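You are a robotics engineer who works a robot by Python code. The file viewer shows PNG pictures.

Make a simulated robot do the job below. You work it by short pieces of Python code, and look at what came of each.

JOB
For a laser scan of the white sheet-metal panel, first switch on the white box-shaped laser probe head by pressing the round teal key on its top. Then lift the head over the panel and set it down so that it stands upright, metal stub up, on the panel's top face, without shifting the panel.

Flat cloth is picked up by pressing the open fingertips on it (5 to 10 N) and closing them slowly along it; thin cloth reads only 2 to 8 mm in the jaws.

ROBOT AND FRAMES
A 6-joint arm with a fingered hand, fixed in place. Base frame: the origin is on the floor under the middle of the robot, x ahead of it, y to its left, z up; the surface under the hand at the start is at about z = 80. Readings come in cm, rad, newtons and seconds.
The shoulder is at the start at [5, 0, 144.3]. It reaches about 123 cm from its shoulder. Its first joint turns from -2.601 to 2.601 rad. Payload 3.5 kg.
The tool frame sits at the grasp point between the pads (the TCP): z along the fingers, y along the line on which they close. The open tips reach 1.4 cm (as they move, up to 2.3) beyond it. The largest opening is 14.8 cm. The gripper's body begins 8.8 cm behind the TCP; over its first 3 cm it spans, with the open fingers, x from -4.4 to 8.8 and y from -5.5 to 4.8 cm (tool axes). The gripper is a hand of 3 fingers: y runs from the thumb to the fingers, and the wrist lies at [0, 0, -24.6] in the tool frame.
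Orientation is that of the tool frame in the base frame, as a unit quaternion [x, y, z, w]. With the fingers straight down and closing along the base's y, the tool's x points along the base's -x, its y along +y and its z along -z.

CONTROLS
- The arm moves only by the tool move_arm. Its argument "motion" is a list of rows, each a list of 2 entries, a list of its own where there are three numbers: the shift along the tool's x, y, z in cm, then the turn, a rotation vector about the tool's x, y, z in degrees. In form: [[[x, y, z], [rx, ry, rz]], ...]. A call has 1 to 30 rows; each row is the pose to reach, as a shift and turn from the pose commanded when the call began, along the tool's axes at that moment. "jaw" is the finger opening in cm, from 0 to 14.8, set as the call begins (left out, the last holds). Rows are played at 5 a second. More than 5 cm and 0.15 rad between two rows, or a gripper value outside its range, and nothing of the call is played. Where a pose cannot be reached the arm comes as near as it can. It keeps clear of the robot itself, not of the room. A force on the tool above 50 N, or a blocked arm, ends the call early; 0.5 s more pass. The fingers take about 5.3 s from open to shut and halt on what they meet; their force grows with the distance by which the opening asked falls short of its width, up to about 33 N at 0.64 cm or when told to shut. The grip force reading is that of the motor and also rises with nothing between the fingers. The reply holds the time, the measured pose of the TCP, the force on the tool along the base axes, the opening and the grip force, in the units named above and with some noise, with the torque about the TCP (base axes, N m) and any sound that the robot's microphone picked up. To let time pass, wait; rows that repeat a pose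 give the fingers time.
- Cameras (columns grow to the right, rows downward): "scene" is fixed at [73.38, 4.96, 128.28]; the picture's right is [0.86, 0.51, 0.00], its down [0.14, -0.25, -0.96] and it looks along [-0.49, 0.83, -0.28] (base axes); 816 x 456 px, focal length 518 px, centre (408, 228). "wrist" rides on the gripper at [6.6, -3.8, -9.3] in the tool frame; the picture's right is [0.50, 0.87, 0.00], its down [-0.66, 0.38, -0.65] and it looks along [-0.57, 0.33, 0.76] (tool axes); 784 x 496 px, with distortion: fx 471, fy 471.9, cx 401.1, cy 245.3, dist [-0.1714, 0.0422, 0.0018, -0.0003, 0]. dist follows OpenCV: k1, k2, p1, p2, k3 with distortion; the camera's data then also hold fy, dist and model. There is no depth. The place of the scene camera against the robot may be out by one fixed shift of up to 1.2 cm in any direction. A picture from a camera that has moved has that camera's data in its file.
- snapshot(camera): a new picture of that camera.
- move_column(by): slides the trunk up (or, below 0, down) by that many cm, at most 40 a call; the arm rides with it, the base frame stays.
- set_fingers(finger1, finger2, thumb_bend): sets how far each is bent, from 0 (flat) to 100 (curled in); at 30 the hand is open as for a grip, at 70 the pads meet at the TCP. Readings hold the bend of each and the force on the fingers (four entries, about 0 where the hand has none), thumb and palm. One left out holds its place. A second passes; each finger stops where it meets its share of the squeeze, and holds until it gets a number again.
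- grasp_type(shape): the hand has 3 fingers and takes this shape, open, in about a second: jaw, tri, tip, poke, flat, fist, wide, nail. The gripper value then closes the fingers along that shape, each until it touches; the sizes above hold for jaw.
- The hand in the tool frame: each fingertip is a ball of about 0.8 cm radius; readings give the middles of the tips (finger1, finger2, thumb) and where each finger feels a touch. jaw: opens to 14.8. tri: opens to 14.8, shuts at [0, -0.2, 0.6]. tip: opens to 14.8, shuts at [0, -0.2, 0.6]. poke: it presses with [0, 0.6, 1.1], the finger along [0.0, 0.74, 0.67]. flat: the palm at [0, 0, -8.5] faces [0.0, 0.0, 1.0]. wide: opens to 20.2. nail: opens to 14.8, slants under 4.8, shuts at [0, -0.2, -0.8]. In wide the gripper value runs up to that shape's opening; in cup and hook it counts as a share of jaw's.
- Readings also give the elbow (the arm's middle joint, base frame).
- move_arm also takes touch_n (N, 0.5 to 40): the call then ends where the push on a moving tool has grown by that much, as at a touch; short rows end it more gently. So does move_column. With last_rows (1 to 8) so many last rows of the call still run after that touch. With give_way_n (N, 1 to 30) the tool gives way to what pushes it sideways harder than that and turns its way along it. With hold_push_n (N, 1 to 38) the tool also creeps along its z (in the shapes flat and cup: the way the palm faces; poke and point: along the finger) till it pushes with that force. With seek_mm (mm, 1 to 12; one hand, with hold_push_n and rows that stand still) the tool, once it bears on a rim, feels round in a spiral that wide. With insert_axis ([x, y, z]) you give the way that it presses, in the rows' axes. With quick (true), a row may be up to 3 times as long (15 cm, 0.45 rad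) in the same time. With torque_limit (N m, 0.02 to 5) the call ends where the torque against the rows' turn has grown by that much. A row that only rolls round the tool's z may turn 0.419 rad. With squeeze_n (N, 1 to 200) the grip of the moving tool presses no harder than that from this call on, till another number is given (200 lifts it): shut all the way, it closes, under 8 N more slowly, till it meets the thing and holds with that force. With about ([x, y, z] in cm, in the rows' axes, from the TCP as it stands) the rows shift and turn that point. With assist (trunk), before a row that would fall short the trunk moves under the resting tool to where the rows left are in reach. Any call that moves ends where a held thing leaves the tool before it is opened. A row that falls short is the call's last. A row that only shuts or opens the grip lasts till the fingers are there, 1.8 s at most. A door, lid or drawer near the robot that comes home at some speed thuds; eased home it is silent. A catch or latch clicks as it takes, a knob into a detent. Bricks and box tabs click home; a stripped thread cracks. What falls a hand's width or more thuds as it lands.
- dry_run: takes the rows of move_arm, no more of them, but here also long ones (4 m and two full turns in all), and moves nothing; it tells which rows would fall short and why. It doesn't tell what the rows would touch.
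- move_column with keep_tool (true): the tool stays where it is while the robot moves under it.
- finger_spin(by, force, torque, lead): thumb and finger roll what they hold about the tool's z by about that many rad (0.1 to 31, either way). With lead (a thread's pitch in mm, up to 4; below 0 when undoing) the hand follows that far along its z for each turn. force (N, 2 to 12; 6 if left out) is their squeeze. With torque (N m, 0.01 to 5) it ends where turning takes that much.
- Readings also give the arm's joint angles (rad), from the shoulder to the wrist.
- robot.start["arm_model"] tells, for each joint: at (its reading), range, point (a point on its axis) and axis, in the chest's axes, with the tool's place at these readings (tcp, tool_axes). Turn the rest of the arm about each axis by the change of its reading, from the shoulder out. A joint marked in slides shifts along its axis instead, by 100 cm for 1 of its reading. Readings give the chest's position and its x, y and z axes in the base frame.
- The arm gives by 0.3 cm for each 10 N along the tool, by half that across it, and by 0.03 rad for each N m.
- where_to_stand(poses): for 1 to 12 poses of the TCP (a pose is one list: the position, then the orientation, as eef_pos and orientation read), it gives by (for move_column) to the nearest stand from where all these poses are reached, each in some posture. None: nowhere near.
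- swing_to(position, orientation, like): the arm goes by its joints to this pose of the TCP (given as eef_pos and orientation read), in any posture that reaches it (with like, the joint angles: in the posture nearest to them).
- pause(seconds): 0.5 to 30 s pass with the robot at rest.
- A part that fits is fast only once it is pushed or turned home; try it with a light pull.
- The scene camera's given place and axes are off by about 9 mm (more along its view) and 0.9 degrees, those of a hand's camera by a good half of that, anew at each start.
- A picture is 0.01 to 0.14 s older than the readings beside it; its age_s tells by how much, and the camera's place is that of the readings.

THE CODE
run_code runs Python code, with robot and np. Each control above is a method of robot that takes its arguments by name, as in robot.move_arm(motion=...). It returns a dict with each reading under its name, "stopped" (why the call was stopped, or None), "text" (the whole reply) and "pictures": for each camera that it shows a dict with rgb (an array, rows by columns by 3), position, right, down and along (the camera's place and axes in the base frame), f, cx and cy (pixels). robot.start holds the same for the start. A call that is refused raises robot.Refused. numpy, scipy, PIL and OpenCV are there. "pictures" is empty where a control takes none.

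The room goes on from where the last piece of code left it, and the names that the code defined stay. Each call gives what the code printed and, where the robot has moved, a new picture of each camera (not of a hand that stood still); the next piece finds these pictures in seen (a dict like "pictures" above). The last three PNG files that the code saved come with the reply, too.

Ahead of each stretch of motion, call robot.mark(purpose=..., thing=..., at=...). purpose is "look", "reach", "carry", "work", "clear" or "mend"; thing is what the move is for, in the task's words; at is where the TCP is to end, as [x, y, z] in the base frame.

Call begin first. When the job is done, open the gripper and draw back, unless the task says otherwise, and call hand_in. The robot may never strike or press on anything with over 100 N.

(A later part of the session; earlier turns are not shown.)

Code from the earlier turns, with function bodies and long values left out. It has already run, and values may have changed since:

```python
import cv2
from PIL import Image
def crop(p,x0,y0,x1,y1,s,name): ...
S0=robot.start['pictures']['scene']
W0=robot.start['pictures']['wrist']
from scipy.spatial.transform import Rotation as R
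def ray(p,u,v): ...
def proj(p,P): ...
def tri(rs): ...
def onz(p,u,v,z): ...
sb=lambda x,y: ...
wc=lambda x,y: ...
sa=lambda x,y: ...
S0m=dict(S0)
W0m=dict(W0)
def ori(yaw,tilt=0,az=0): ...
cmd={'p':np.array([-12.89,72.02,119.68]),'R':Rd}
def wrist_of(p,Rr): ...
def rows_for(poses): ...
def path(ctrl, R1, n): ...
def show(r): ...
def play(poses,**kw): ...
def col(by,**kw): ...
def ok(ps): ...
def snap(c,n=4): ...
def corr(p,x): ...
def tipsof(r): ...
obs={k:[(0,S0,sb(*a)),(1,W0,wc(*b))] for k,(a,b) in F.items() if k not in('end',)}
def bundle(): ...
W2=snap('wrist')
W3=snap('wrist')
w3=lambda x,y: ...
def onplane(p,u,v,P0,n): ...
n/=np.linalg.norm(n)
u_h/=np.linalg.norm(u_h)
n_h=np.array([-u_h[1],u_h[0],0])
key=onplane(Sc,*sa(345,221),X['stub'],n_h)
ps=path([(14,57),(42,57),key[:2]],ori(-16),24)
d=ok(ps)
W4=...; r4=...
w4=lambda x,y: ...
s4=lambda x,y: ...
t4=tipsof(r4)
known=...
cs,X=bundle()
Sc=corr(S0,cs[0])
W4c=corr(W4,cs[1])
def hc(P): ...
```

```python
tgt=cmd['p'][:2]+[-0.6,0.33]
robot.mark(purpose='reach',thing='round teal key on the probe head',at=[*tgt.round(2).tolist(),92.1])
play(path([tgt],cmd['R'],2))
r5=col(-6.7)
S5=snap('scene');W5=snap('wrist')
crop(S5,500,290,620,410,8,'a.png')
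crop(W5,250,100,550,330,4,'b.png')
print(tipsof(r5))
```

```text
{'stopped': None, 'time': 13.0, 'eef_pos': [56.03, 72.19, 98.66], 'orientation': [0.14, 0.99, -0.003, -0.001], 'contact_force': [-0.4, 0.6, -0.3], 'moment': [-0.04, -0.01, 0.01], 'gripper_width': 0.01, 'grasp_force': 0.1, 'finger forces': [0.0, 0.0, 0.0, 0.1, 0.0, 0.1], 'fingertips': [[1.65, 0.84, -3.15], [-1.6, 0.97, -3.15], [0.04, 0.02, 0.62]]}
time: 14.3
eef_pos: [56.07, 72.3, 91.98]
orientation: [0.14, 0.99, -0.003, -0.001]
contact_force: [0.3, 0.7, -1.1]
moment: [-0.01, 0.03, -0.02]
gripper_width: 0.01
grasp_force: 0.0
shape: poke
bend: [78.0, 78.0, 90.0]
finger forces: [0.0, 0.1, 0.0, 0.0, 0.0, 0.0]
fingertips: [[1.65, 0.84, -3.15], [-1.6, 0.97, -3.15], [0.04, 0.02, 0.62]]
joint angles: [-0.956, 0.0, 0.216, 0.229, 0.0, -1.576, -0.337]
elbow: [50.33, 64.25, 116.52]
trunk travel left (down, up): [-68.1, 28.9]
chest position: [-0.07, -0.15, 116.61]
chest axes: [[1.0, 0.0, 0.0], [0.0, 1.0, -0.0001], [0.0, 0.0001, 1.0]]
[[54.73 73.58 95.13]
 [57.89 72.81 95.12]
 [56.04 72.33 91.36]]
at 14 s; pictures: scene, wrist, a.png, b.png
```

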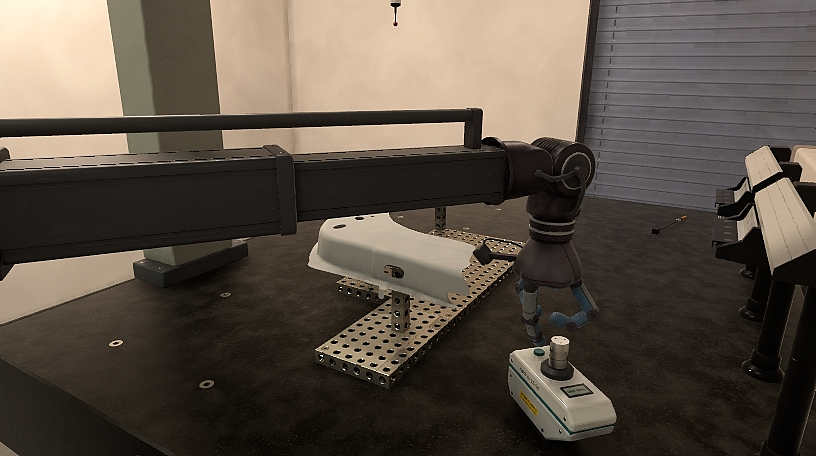

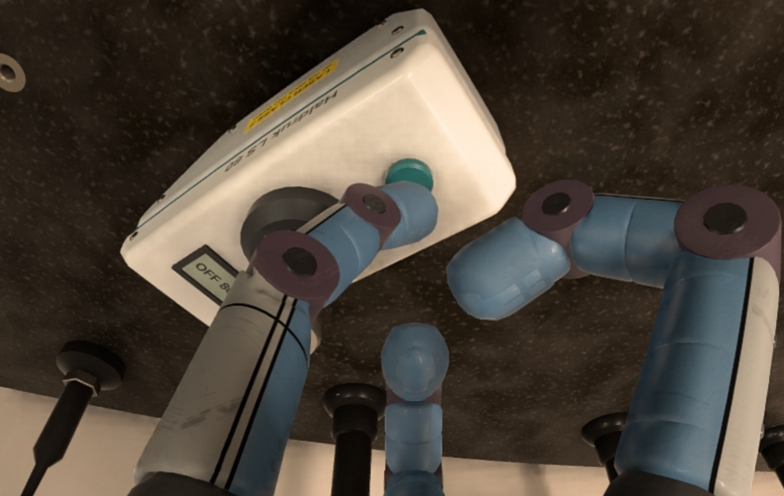

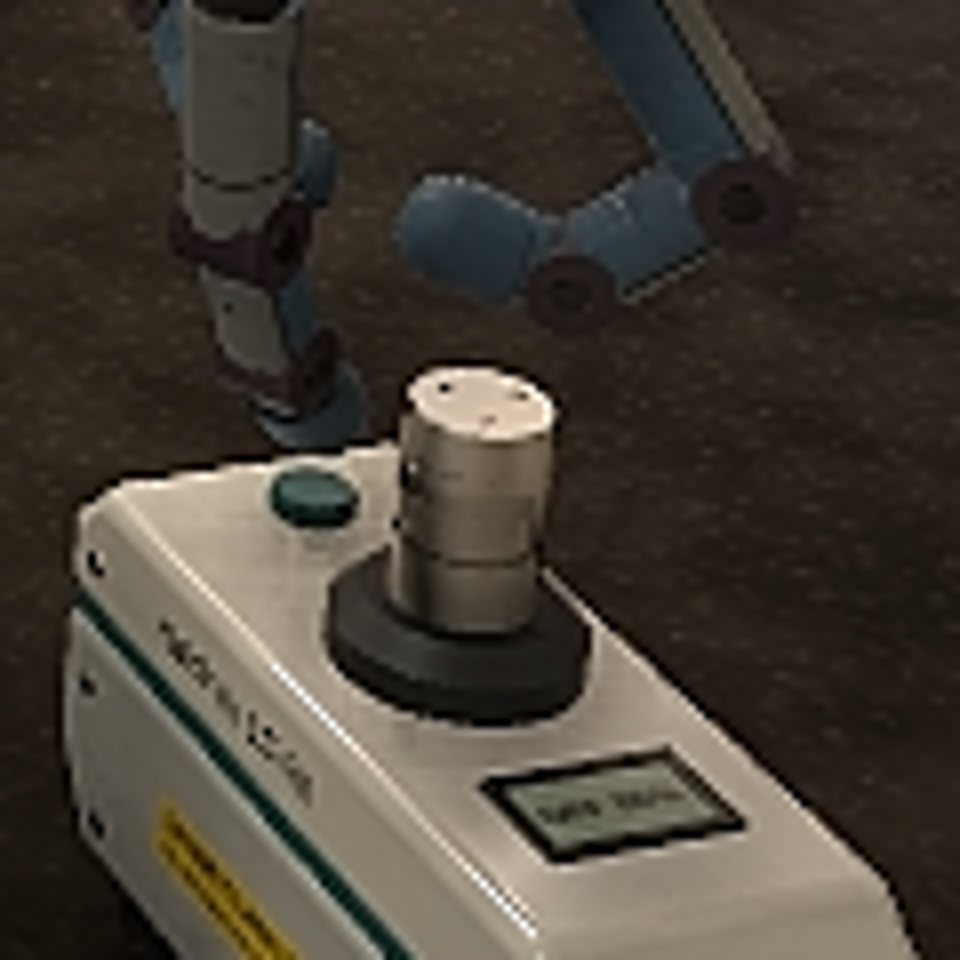

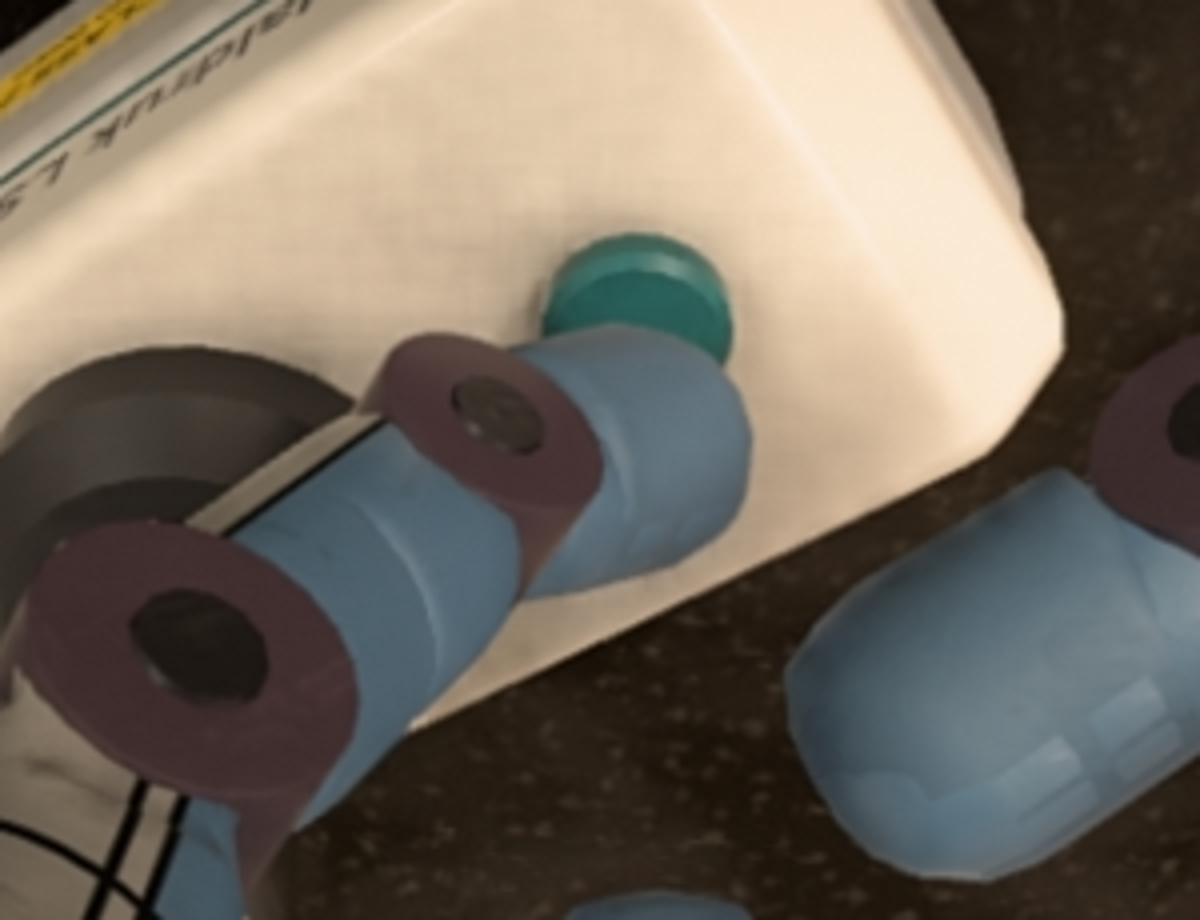

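```python
robot.mark(purpose='work',thing='round teal key on the probe head',at=[56.1,72.3,90.6])
r6=col(-1.35,touch_n=7)
S6=snap('scene',1)
crop(S6,500,290,620,410,8,'a.png')
```

```text
time: 15.9
eef_pos: [56.01, 72.17, 90.94]
orientation: [0.14, 0.99, -0.003, -0.001]
contact_force: [-1.3, -0.2, 4.5]
moment: [-0.01, 0.04, 0.03]
gripper_width: 0.01
grasp_force: 0.2
shape: poke
bend: [78.0, 78.0, 91.0]
finger forces: [0.0, 0.0, 0.0, 0.0, 4.5, 0.1]
fingertips: [[1.65, 0.84, -3.15], [-1.6, 0.97, -3.15], [-0.01, 0.15, 0.49]]
touch: [-, -, [0.0, 0.27, 1.41]]
joint angles: [-0.955, 0.0, 0.216, 0.229, -0.002, -1.576, -0.339]
elbow: [50.15, 64.24, 115.39]
trunk travel left (down, up): [-67.0, 30.0]
chest position: [-0.09, -0.01, 115.4]
chest axes: [[1.0, -0.0001, 0.0004], [0.0001, 1.0, 0.0003], [-0.0004, -0.0003, 1.0]]
heard: click
stopped: the force on the tool changed by as much as was asked; the commanded pose is now the measured one
at 16 s; pictures: scene, wrist, a.png
```

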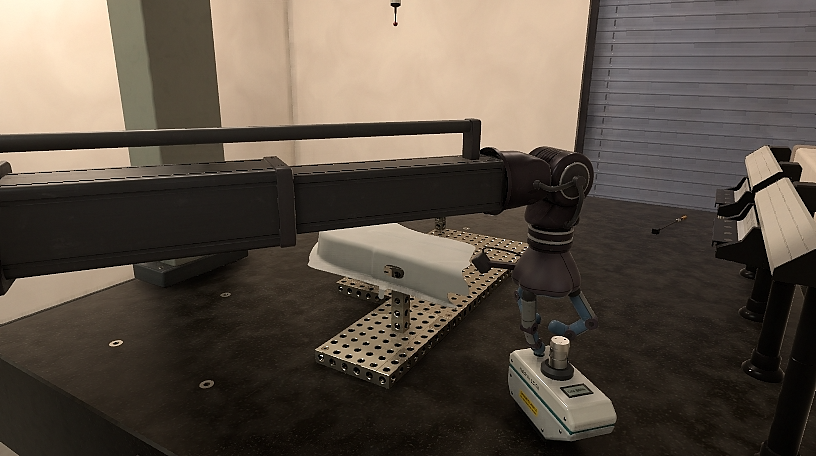

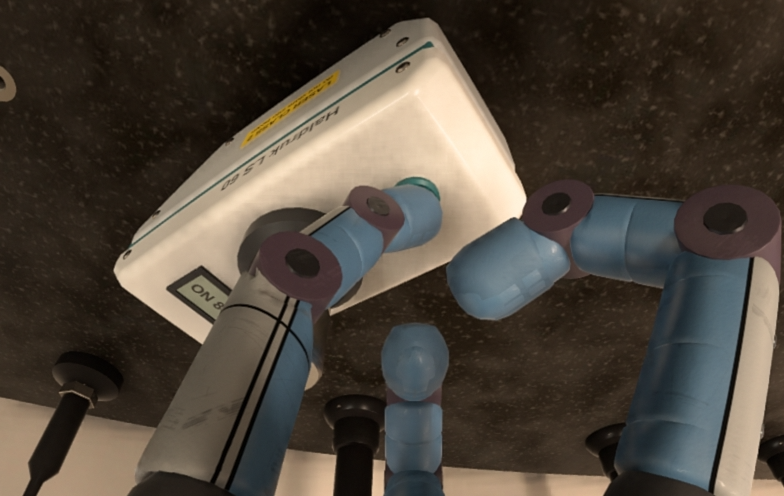

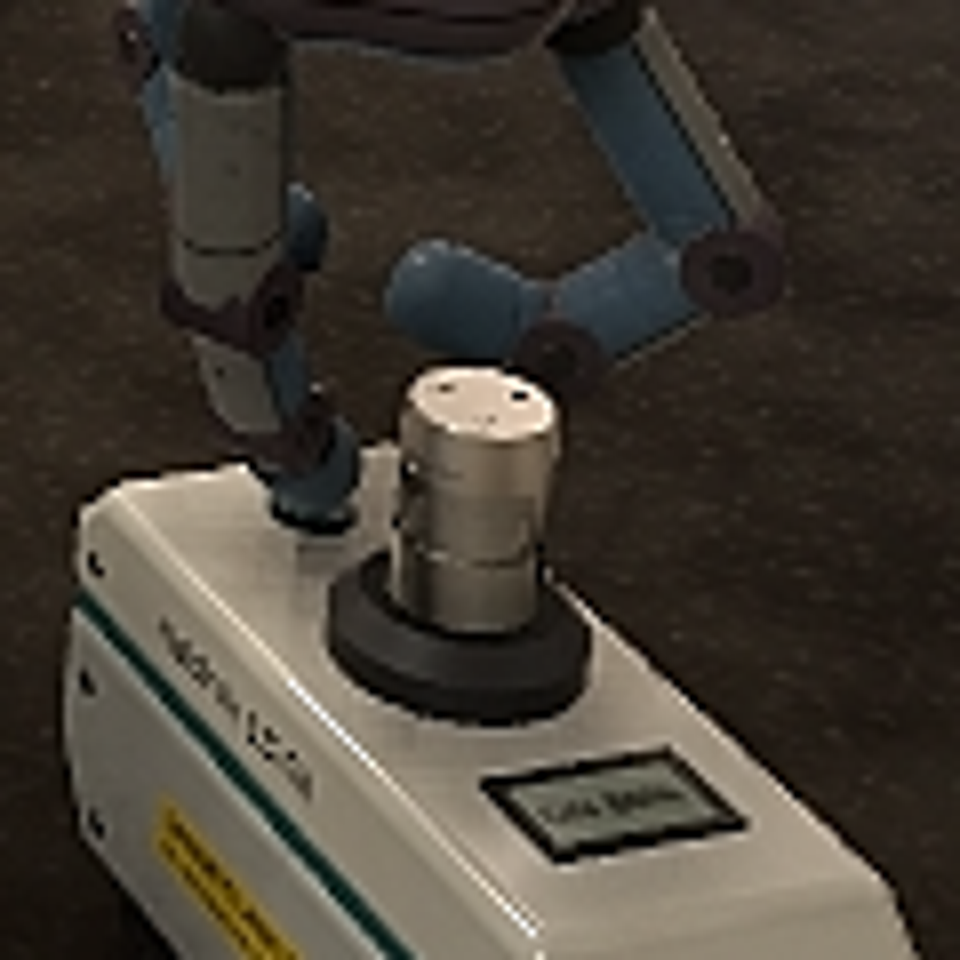

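```python
cmd['p']=np.array(r6['eef_pos']);cmd['R']=R.from_quat(r6['orientation'])
robot.mark(purpose='clear',thing='round teal key on the probe head',at=[56.0,72.2,96.9])
r7=col(6.0)
yaw_g=np.degrees(np.arctan2(u_h[1],u_h[0]))
G=X['stub']+n_h*1.35
robot.mark(purpose='reach',thing='laser probe head',at=[*G[:2].round(2).tolist(),86.9])
r8=robot.grasp_type(shape='jaw');show(r8)
ps=path([G[:2]],ori(yaw_g),6);print(ok(ps))
r9=play(ps,jaw=14.8)
S9=snap('scene');W9=snap('wrist')
print([hc(t) for t in tipsof(r9)])
# top views of the panel from the three earlier pictures
def ortho(p,z,x0=0,x1=48,y0=64,y1=104,s=14):
    xs,ys=np.meshgrid(np.arange(x0,x1,1/s),np.arange(y1,y0,-1/s))
    uv=proj(p,np.stack([xs.ravel(),ys.ravel(),np.full(xs.size,z)],1)).reshape(*xs.shape,2).astype(np.float32)
    im=cv2.remap(np.asarray(p['rgb']).astype(np.uint8),uv[...,0],uv[...,1],cv2.INTER_CUBIC)
    for x in range(int(np.ceil(x0/5)*5),int(x1),5):
        for y in range(int(np.ceil(y0/5)*5),int(y1),5):
            c=(int((x-x0)*s),int((y1-y)*s));cv2.circle(im,c,2,(255,0,0),-1)
            if x%10==0 and y%10==0: cv2.putText(im,f'{x},{y}',c,0,0.4,(255,0,0),1)
    return im
Image.fromarray(np.vstack([np.hstack([ortho(corr(S0m,cs[0]),99),ortho(corr(W0m,cs[1]),99)]),np.hstack([ortho(corr(W3,cs[1]),99),ortho(corr(S0m,cs[0]),82.4)])])).save('a.png')
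```

```text
time: 17.2
eef_pos: [56.06, 72.32, 96.73]
orientation: [0.14, 0.99, -0.003, -0.001]
contact_force: [0.3, 0.3, -0.3]
moment: [0.0, -0.02, -0.01]
gripper_width: 0.01
grasp_force: 0.1
shape: poke
bend: [78.0, 78.0, 90.0]
finger forces: [0.1, 0.1, 0.0, 0.0, 0.1, 0.1]
fingertips: [[1.65, 0.84, -3.15], [-1.6, 0.97, -3.15], [0.01, -0.01, 0.62]]
joint angles: [-0.955, 0.0, 0.216, 0.229, -0.002, -1.576, -0.337]
elbow: [50.29, 63.73, 121.26]
trunk travel left (down, up): [-73.0, 24.0]
chest position: [0.03, -0.01, 121.41]
chest axes: [[1.0, 0.0, 0.0], [0.0, 1.0, -0.0003], [0.0, 0.0003, 1.0]]
{'stopped': None, 'time': 18.1, 'eef_pos': [55.98, 72.29, 96.9], 'orientation': [0.14, 0.99, -0.003, -0.001], 'contact_force': [0.7, -0.3, 0.3], 'moment': [-0.02, 0.02, 0.0], 'gripper_width': 14.46, 'grasp_force': 0.0, 'finger forces': [0.0, 0.1, 0.1, 0.0, 0.0, 0.0], 'fingertips': [[6.7, 3.94, 0.72], [-6.86, 3.92, 0.7], [0.01, -8.1, 0.66]]}
ok
{'stopped': None, 'time': 20.1, 'eef_pos': [60.6, 70.08, 96.94], 'orientation': [0.366, 0.931, 0.0, 0.001], 'contact_force': [-0.5, -0.4, 0.9], 'moment': [0.06, 0.01, -0.04], 'gripper_width': 14.78, 'grasp_force': 0.0, 'finger forces': [0.1, 0.0, 0.0, 0.0, 0.0, 0.0], 'fingertips': [[7.13, 4.04, 0.63], [-7.14, 4.07, 0.59], [0.04, -8.16, 0.56]]}
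[array([-7.07,  5.51, 96.3 ]), array([ 7.2 ,  5.57, 96.37]), array([ 0.05, -6.67, 96.37])]
at 20 s; pictures: scene, wrist, a.png
```

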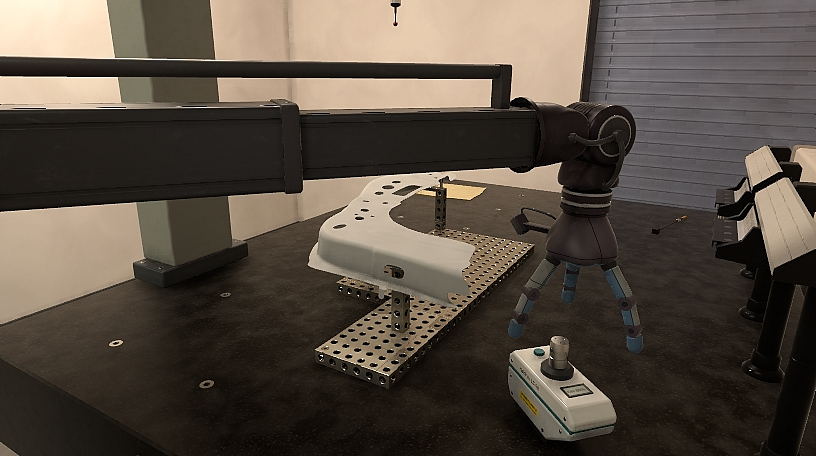

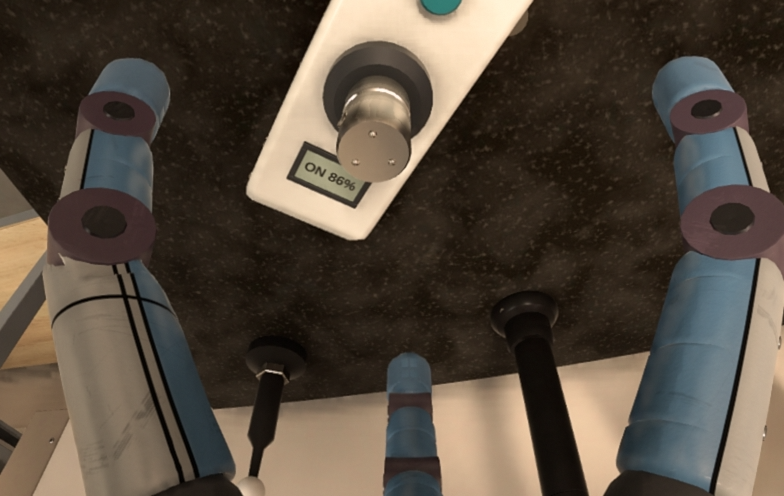

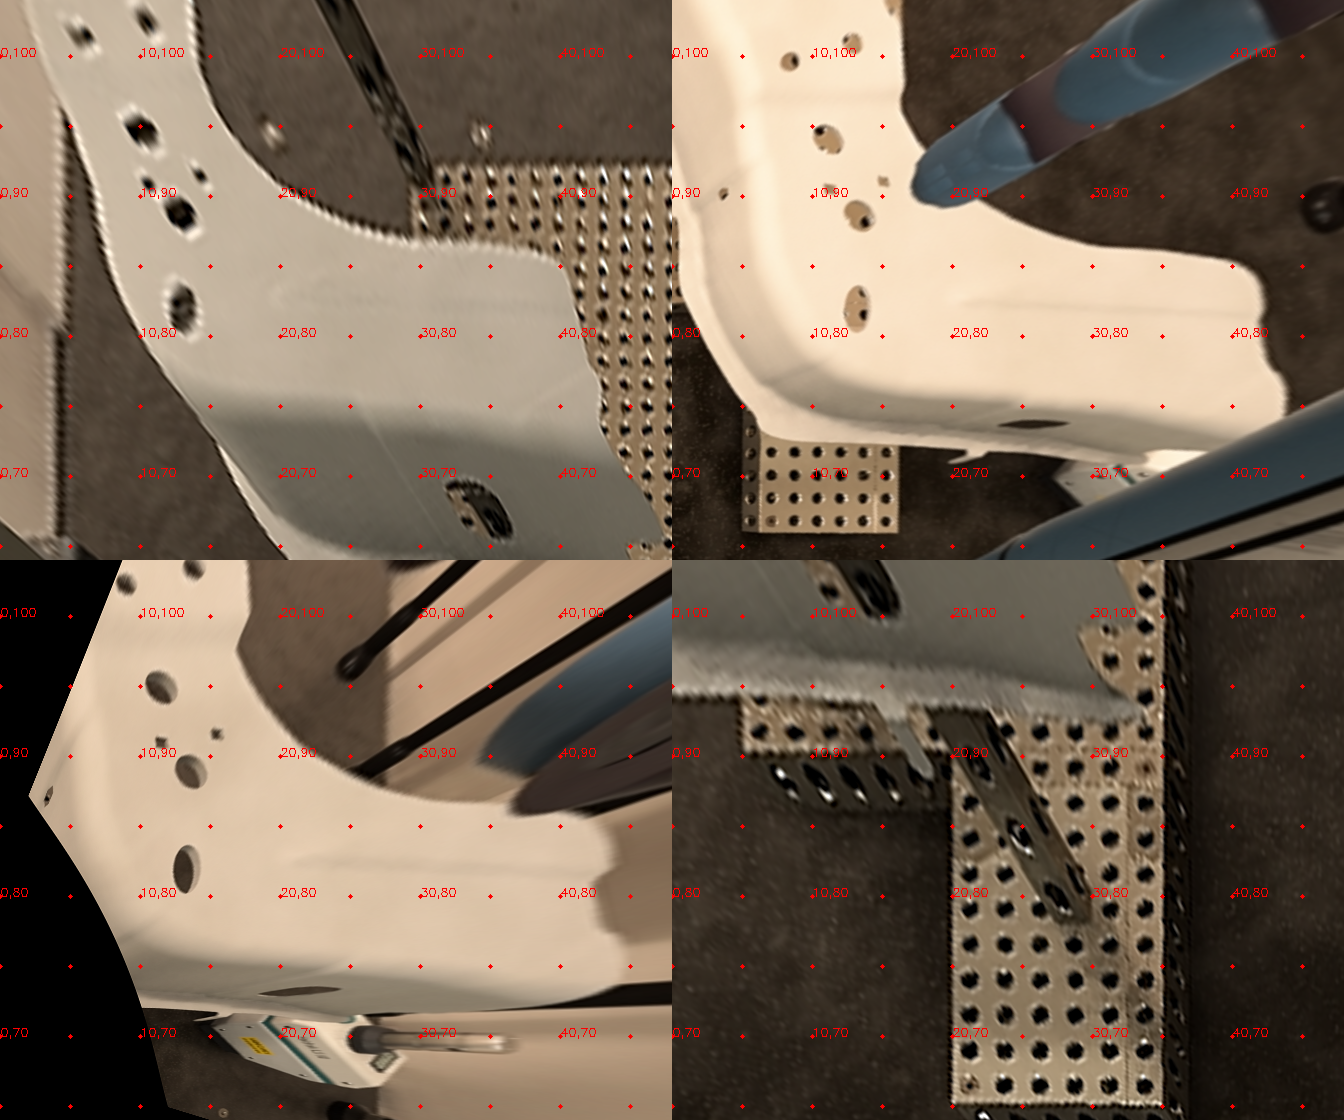

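```python
robot.mark(purpose='reach',thing='laser probe head',at=[*G[:2].round(2).tolist(),86.9])
r10=col(-10.0)
still=lambda n:[(cmd['p'].copy(),cmd['R'])]*n
r11=play(still(2),jaw=0,squeeze_n=25);print(r11['text'])
print([hc(t) for t in tipsof(r11)])
S11=snap('scene');W11=snap('wrist')
crop(S11,480,270,660,456,5.5,'a.png')
```

```text
time: 21.7
eef_pos: [60.62, 70.03, 86.88]
orientation: [0.365, 0.931, 0.0, 0.0]
contact_force: [0.2, -0.1, -0.6]
moment: [0.05, 0.0, -0.02]
gripper_width: 14.78
grasp_force: 0.1
shape: jaw
bend: [30.0, 30.0, 30.0]
finger forces: [0.1, 0.1, 0.0, 0.0, 0.0, 0.0]
fingertips: [[7.13, 4.04, 0.63], [-7.14, 4.07, 0.59], [0.04, -8.16, 0.56]]
joint angles: [-0.901, 0.0, 0.222, 0.232, -0.002, -1.569, 0.077]
elbow: [53.98, 62.57, 111.7]
trunk travel left (down, up): [-63.0, 34.0]
chest position: [0.03, 0.0, 111.49]
chest axes: [[1.0, 0.0, 0.0], [0.0, 1.0, -0.0001], [0.0, 0.0001, 1.0]]
{'stopped': None, 'time': 25.5, 'eef_pos': [60.64, 70.05, 86.83], 'orientation': [0.365, 0.931, 0.0, 0.0], 'contact_force': [-0.6, 0.7, 0.5], 'moment': [0.04, -0.05, -0.01], 'gripper_width': 6.94, 'grasp_force': 25.1, 'finger forces': [14.9, 14.7, 0.0, 0.1, 29.2, 0.1], 'fingertips': [[1.84, 2.14, 0.17], [-1.79, 2.24, 0.25], [0.0, -5.45, 0.54]]}
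time: 25.5
eef_pos: [60.64, 70.05, 86.83]
orientation: [0.365, 0.931, 0.0, 0.0]
contact_force: [-0.6, 0.7, 0.5]
mean force: [0.18, 0.16, -0.05]
moment: [0.04, -0.05, -0.01]
gripper_width: 6.94
grasp_force: 25.1
shape: jaw
bend: [61.0, 61.0, 45.0]
finger forces: [14.9, 14.7, 0.0, 0.1, 29.2, 0.1]
fingertips: [[1.84, 2.14, 0.17], [-1.79, 2.24, 0.25], [0.0, -5.45, 0.54]]
touch: [[1.8, 1.7, 0.21], [-1.81, 1.68, 0.21], [-0.06, -4.83, 0.55]]
joint angles: [-0.901, 0.0, 0.222, 0.232, -0.002, -1.567, 0.077]
elbow: [53.98, 62.57, 111.7]
joints allow a turn about the tool's z of: [2.793, -2.967]
trunk travel left (down, up): [-63.0, 34.0]
chest position: [0.05, 0.04, 111.48]
chest axes: [[1.0, 0.0, -0.0002], [0.0, 1.0, -0.0005], [0.0002, 0.0005, 1.0]]
[array([-1.73,  3.62, 86.66]), array([ 1.9 ,  3.74, 86.58]), array([ 0.14, -3.96, 86.29])]
at 26 s; pictures: scene, wrist, a.png
```

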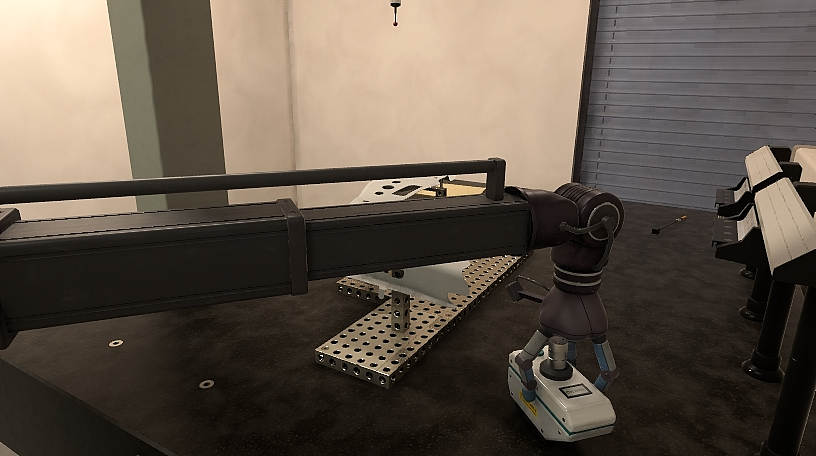

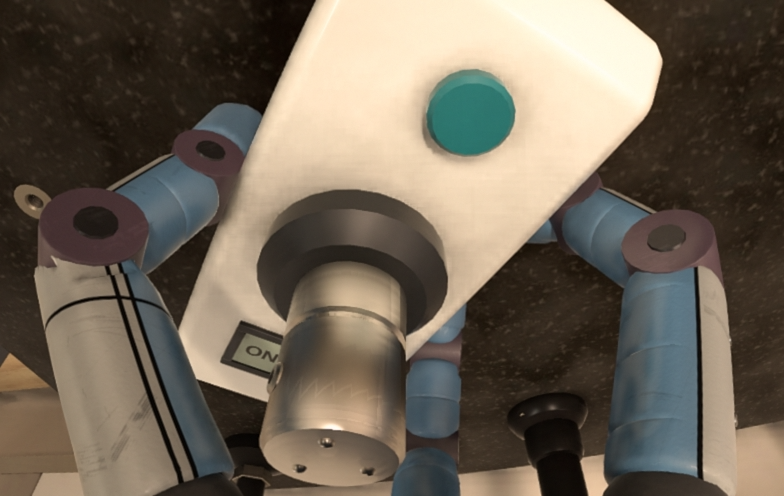

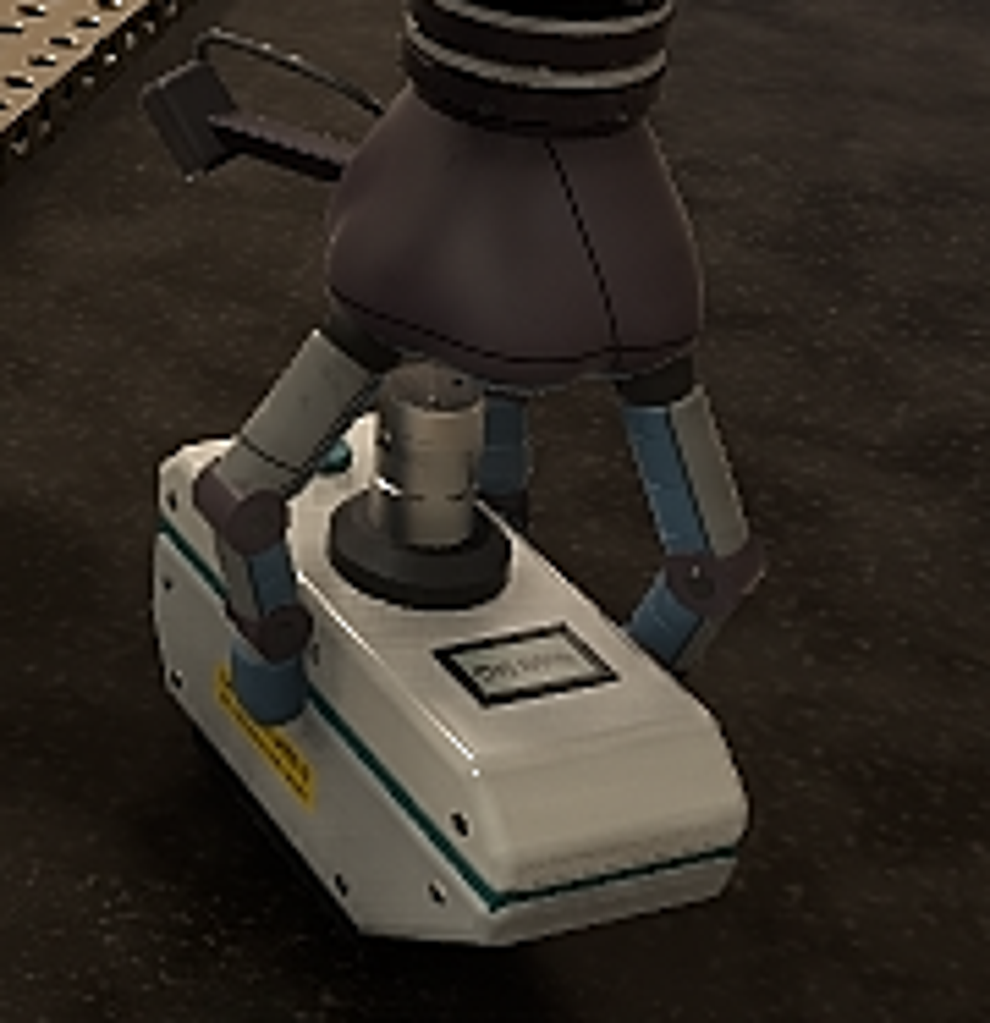

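```python
robot.mark(purpose='carry',thing='laser probe head',at=[28.2,81.3,106.1])
r12=col(22.0)
S12=snap('scene');W12=snap('wrist')
crop(S12,490,120,690,320,5,'a.png')
PL=np.array([28.2,81.3])
ps=path([(47,46),(19,42),(22,66),PL],ori(0),28)
print(ok(ps))
sty=X['sty']
for p,_ in ps:
    v=p[:2]-[5,0];t=np.clip((sty[:2]-[5,0])@v/(v@v),0,1)
    print(p,'arm-stylus',round(np.linalg.norm(sty[:2]-[5,0]-t*v),1),'r',round(np.linalg.norm(v),1))
```

```text
time: 28.5
eef_pos: [60.67, 70.09, 108.9]
orientation: [0.365, 0.931, 0.0, 0.0]
contact_force: [0.0, 0.1, -3.8]
moment: [0.05, -0.07, 0.03]
gripper_width: 6.94
grasp_force: 25.3
shape: jaw
bend: [61.0, 61.0, 45.0]
finger forces: [14.8, 15.0, 0.1, 0.0, 29.5, 0.0]
fingertips: [[1.84, 2.14, 0.17], [-1.79, 2.24, 0.25], [0.0, -5.45, 0.54]]
touch: [[1.83, 1.7, 0.13], [-1.77, 1.72, 0.21], [0.0, -4.86, 0.48]]
joint angles: [-0.901, 0.0, 0.222, 0.232, -0.002, -1.567, 0.077]
elbow: [54.29, 62.15, 133.51]
trunk travel left (down, up): [-85.0, 12.0]
chest position: [-0.08, 0.09, 133.43]
chest axes: [[1.0, 0.0, -0.0002], [0.0, 1.0, -0.0005], [0.0002, 0.0005, 1.0]]
ok
[ 60.29  69.73 108.9 ] arm-stylus 17.8 r 89.0
[ 59.77  68.84 108.9 ] arm-stylus 17.9 r 88.0
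[ 58.88  67.43 108.9 ] arm-stylus 18.0 r 86.3
[ 57.6   65.57 108.9 ] arm-stylus 18.2 r 84.1
[ 55.9   63.38 108.9 ] arm-stylus 18.2 r 81.3
[ 53.77  61.01 108.9 ] arm-stylus 18.0 r 78.1
[ 51.24  58.61 108.9 ] arm-stylus 17.6 r 74.7
[ 48.35  56.35 108.9 ] arm-stylus 16.7 r 71.1
[ 45.2   54.39 108.9 ] arm-stylus 15.7 r 67.6
[ 41.89  52.89 108.9 ] arm-stylus 15.1 r 64.5
[ 38.57  51.95 108.9 ] arm-stylus 14.8 r 61.9
[ 35.37  51.68 108.9 ] arm-stylus 14.6 r 59.9
[ 32.45  52.1  108.9 ] arm-stylus 14.4 r 58.9
[ 29.92  53.21 108.9 ] arm-stylus 14.0 r 58.8
[ 27.86  54.95 108.9 ] arm-stylus 13.4 r 59.5
[ 26.32  57.22 108.9 ] arm-stylus 12.5 r 61.1
[ 25.3  59.9 108.9] arm-stylus 11.6 r 63.3
[ 24.77  62.84 108.9 ] arm-stylus 10.7 r 65.9
[ 24.65  65.87 108.9 ] arm-stylus 10.3 r 68.7
[ 24.86  68.85 108.9 ] arm-stylus 10.4 r 71.7
[ 25.3   71.66 108.9 ] arm-stylus 10.7 r 74.5
[ 25.86  74.19 108.9 ] arm-stylus 10.8 r 77.1
[ 26.46  76.37 108.9 ] arm-stylus 10.9 r 79.3
[ 27.03  78.16 108.9 ] arm-stylus 10.8 r 81.2
[ 27.52  79.54 108.9 ] arm-stylus 10.7 r 82.7
[ 27.89  80.52 108.9 ] arm-stylus 10.6 r 83.7
[ 28.12  81.11 108.9 ] arm-stylus 10.6 r 84.3
[ 28.2  81.3 108.9] arm-stylus 10.6 r 84.5
at 28 s; pictures: scene, wrist, a.png
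```

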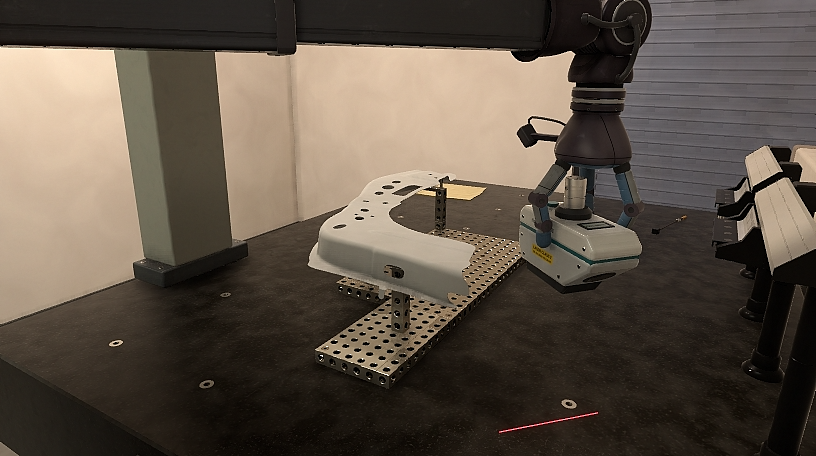

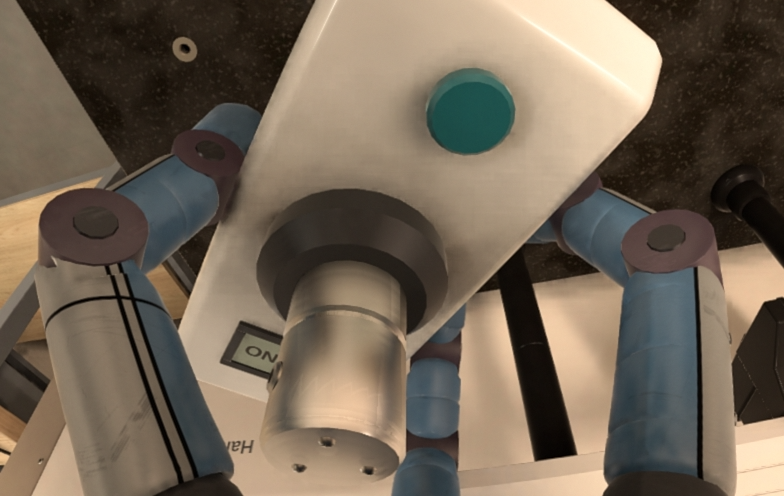

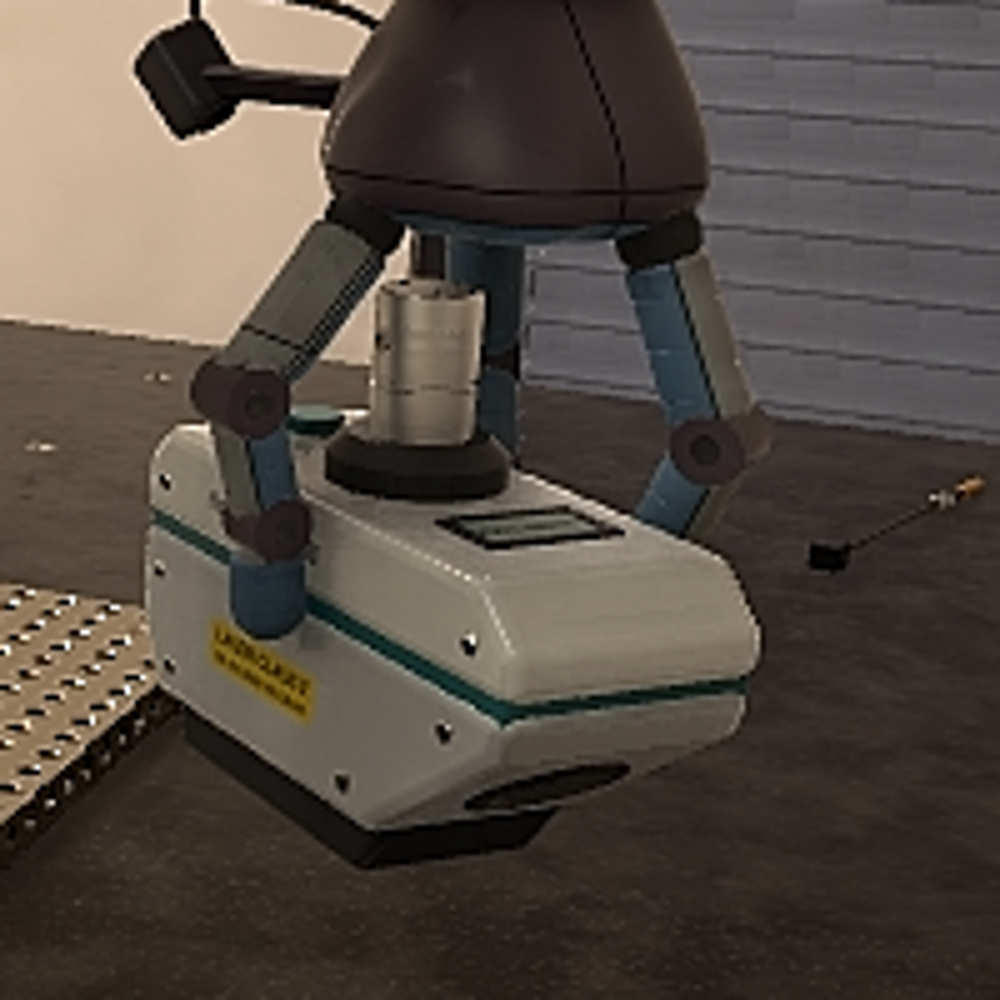

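```python
s12=lambda x,y:(490+x/5-.5,120+y/5-.5)
for z in (101.5,102,102.5,103):
    print(z,[hc(onz(Sc,*s12(*q),z)) for q in [(362,870),(522,848),(186,742)]])
print('sc4 now',onplane(Sc,*s12(342,782),X['sc4'],n_h)-X['sc4'])
ps=path([(48,45),(16,39),(19,67),PL],ori(0),29)
def clr(p):
    v=p[:2]-[5,0];t=np.clip((sty[:2]-[5,0])@v/(v@v),0,1);return np.linalg.norm(sty[:2]-[5,0]-t*v)
print(min(clr(p) for p,_ in ps),min(np.linalg.norm(p[:2]-sty[:2]) for p,_ in ps),max(np.linalg.norm(a[0]-b[0]) for a,b in zip(ps,ps[1:])))
d=ok(ps);print(d)
if d=='ok':
    robot.mark(purpose='carry',thing='laser probe head',at=[28.2,81.3,106.1])
    r13=play(ps)
    S13=snap('scene');W13=snap('wrist')
    crop(S13,330,140,500,310,6,'a.png')
```

```text
101.5 [array([  1.26,  -1.33, 101.5 ]), array([  1.11,   3.53, 101.5 ]), array([ -7.87,  -1.23, 101.5 ])]
102 [array([  2.23,  -2.02, 102.  ]), array([  2.08,   2.75, 102.  ]), array([ -6.73,  -1.91, 102.  ])]
102.5 [array([  3.19,  -2.7 , 102.5 ]), array([  3.05,   1.98, 102.5 ]), array([ -5.59,  -2.6 , 102.5 ])]
103 [array([  4.16,  -3.38, 103.  ]), array([  4.02,   1.21, 103.  ]), array([ -4.45,  -3.28, 103.  ])]
sc4 now [-0.11  0.1  21.98]
10.567692760517362 11.967058798670758 3.81376008478325
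ok
{'stopped': None, 'time': 35.1, 'eef_pos': [28.25, 81.24, 109.04], 'orientation': [0.0, 1.0, 0.001, -0.001], 'contact_force': [0.5, -1.1, -3.4], 'moment': [0.07, -0.02, -0.02], 'gripper_width': 6.94, 'grasp_force': 24.7, 'finger forces': [14.9, 15.2, 0.0, 0.0, 29.4, 0.0], 'fingertips': [[1.74, 2.19, 0.24], [-1.79, 2.24, 0.25], [0.0, -5.45, 0.54]]}
at 35 s; pictures: scene, wrist, a.png
```

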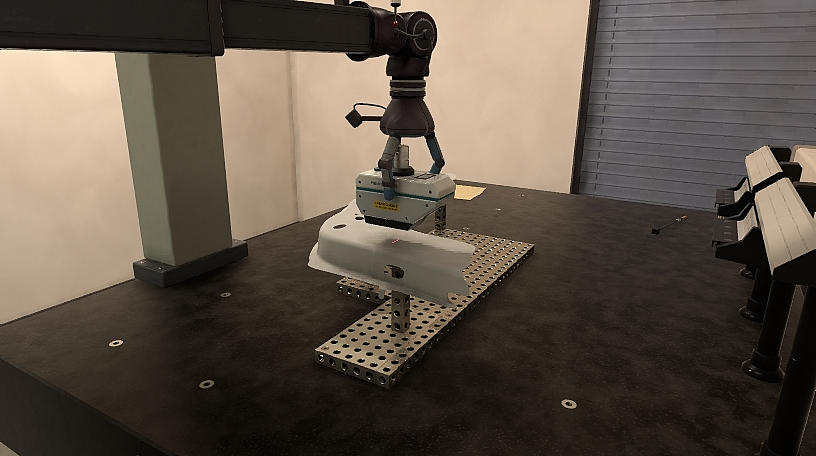

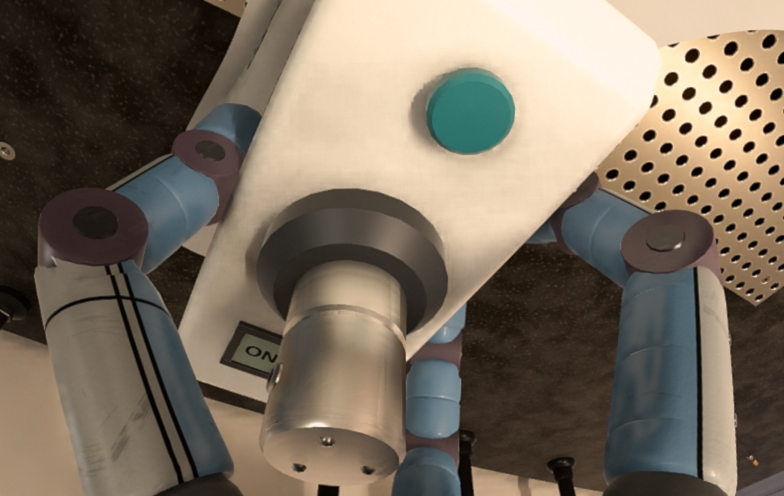

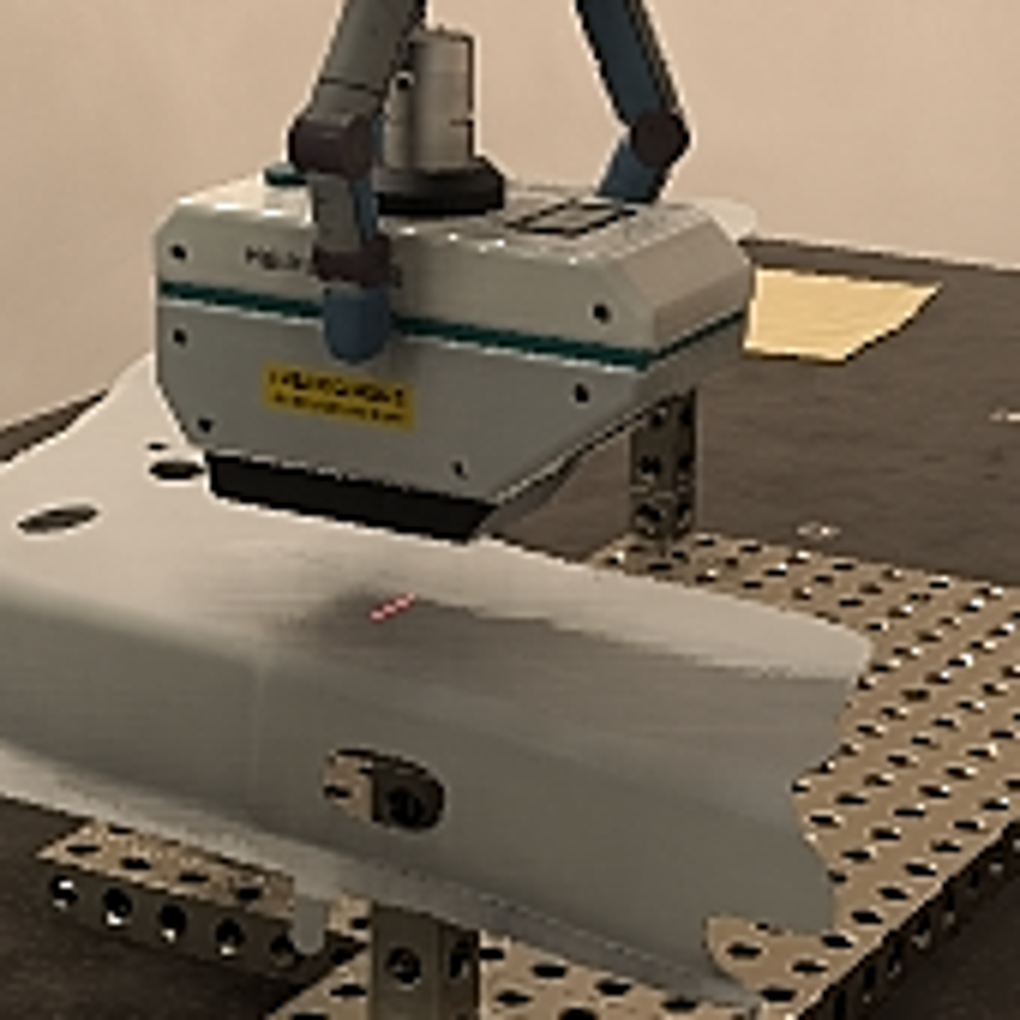

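```python
a,b=hc(onz(Sc,499.5,432,80.25)),hc(onz(Sc,597.5,412.5,80.25));print(a,b)
s13=lambda x,y:(330+x/6-.5,140+y/6-.5)
yc=81.24-1.5
print('laser',onplane(Sc,*s13(393,607),np.array([0,yc,0]),np.array([0,1.,0])),onplane(Sc,*s13(393,607),np.array([28.15+(a[0]+b[0])/2,0,0]),np.array([1.,0,0])))
for q in [(211,496),(468,543)]: print('base',onplane(Sc,*s13(*q),np.array([0,yc-2.35,0]),np.array([0,1.,0])))
for k,q in [('sc1',(178,251)),('sc3',(206,426)),('sc4',(459,469)),('sc6',(601,312))]: print(k,onplane(Sc,*s13(*q),np.array([0,yc-3.28,0]),np.array([0,1.,0])),hc(X[k])+[28.15,yc,22.15])
```

```text
[-0.88 -7.39 80.25] [-0.87  8.62 80.25]
laser [27.08 79.74 99.17] [27.28 79.41 99.3 ]
base [ 22.19  77.39 102.39]
base [ 30.95  77.39 102.43]
sc1 [ 21.75  76.46 109.86] [ 21.84  76.39 109.98]
sc3 [ 22.67  76.46 104.81] [ 22.66  76.42 104.96]
sc4 [ 31.16  76.46 104.85] [ 31.22  76.39 104.94]
sc6 [ 35.43  76.46 109.85] [ 35.65  76.4  109.96]
at 35 s; pictures: none, as the robot has not moved
```

```python
robot.mark(purpose='carry',thing='laser probe head',at=[28.2,81.3,105.8])
r14=col(-3.15,touch_n=2.5)
S14=snap('scene');W14=snap('wrist')
crop(S14,330,140,500,310,6,'a.png')
```

```text
time: 37.9
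eef_pos: [28.26, 81.3, 105.96]
orientation: [0.0, 1.0, 0.001, -0.001]
contact_force: [-0.3, -0.3, -4.5]
moment: [0.08, 0.04, 0.01]
gripper_width: 6.95
grasp_force: 24.4
shape: jaw
bend: [62.0, 61.0, 45.0]
finger forces: [15.0, 15.4, 0.1, 0.0, 30.1, 0.1]
fingertips: [[1.74, 2.19, 0.24], [-1.78, 2.07, 0.1], [0.0, -5.45, 0.54]]
touch: [[1.68, 1.71, 0.17], [-1.75, 1.65, 0.28], [0.02, -4.9, 0.4]]
joint angles: [-1.292, 0.0, 0.197, 0.206, 0.002, -1.569, -0.279]
elbow: [25.25, 71.75, 130.72]
trunk travel left (down, up): [-82.0, 15.0]
chest position: [0.11, 0.15, 130.57]
chest axes: [[1.0, 0.0, -0.0001], [0.0, 1.0, -0.0006], [0.0001, 0.0006, 1.0]]
stopped: the force on the tool changed by as much as was asked; the commanded pose is now the measured one
at 38 s; pictures: scene, wrist, a.png
```

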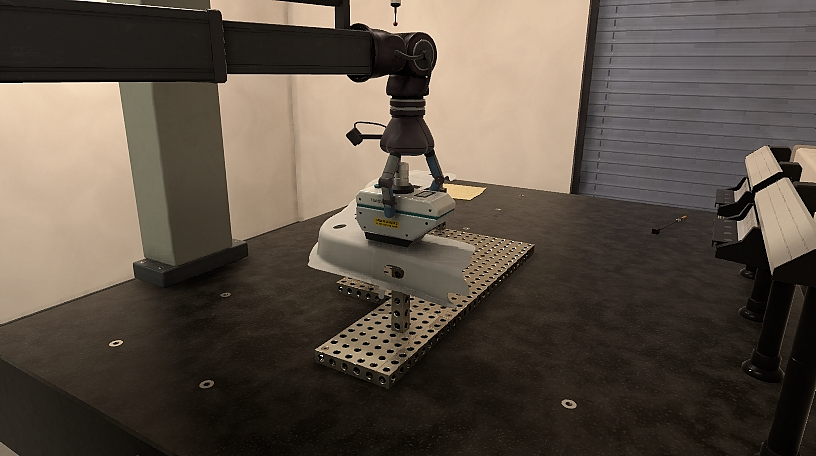

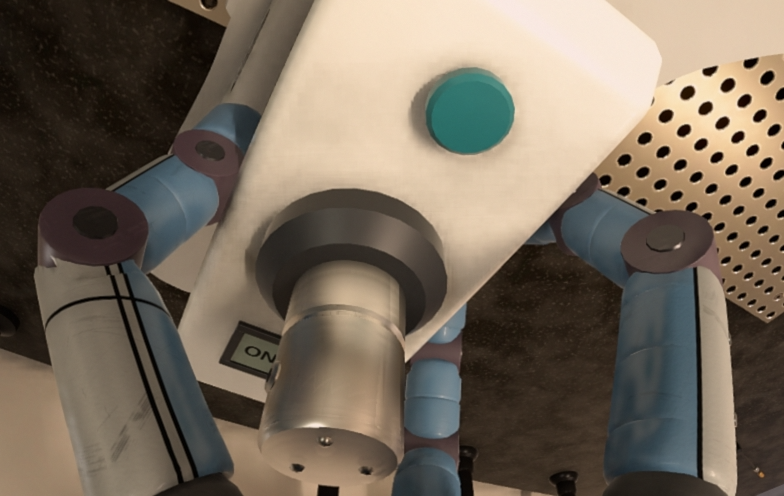

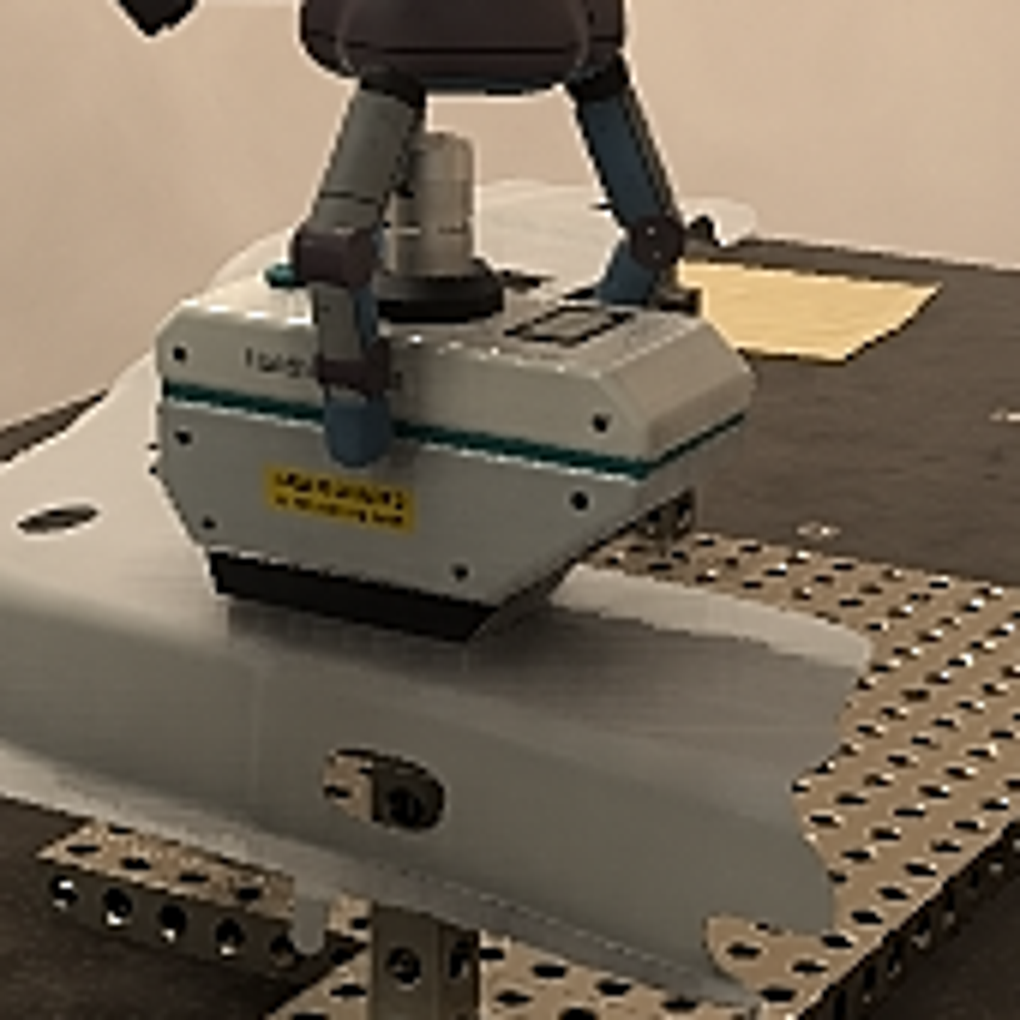

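```python
cmd['p']=np.array(r14['eef_pos']);cmd['R']=R.from_quat(r14['orientation'])
r15=col(-0.15)
S15=snap('scene');W15=snap('wrist')
crop(S15,330,140,500,310,6,'a.png')
```

```text
time: 38.6
eef_pos: [28.31, 81.16, 105.9]
orientation: [0.0, 1.0, 0.001, -0.001]
contact_force: [-0.3, -0.3, -3.9]
moment: [0.08, 0.01, 0.02]
gripper_width: 6.95
grasp_force: 25.1
shape: jaw
bend: [62.0, 61.0, 45.0]
finger forces: [15.1, 15.7, 0.0, 0.1, 30.0, 0.0]
fingertips: [[1.74, 2.19, 0.24], [-1.78, 2.07, 0.1], [0.0, -5.45, 0.54]]
touch: [[1.65, 1.78, 0.17], [-1.79, 1.68, 0.22], [0.01, -4.9, 0.54]]
joint angles: [-1.292, 0.0, 0.197, 0.206, 0.002, -1.569, -0.279]
elbow: [25.54, 71.57, 130.33]
trunk travel left (down, up): [-81.9, 15.1]
chest position: [0.11, 0.12, 130.42]
chest axes: [[1.0, 0.0, 0.0], [0.0, 1.0, -0.0005], [0.0, 0.0005, 1.0]]
at 39 s; pictures: scene, wrist, a.png
```

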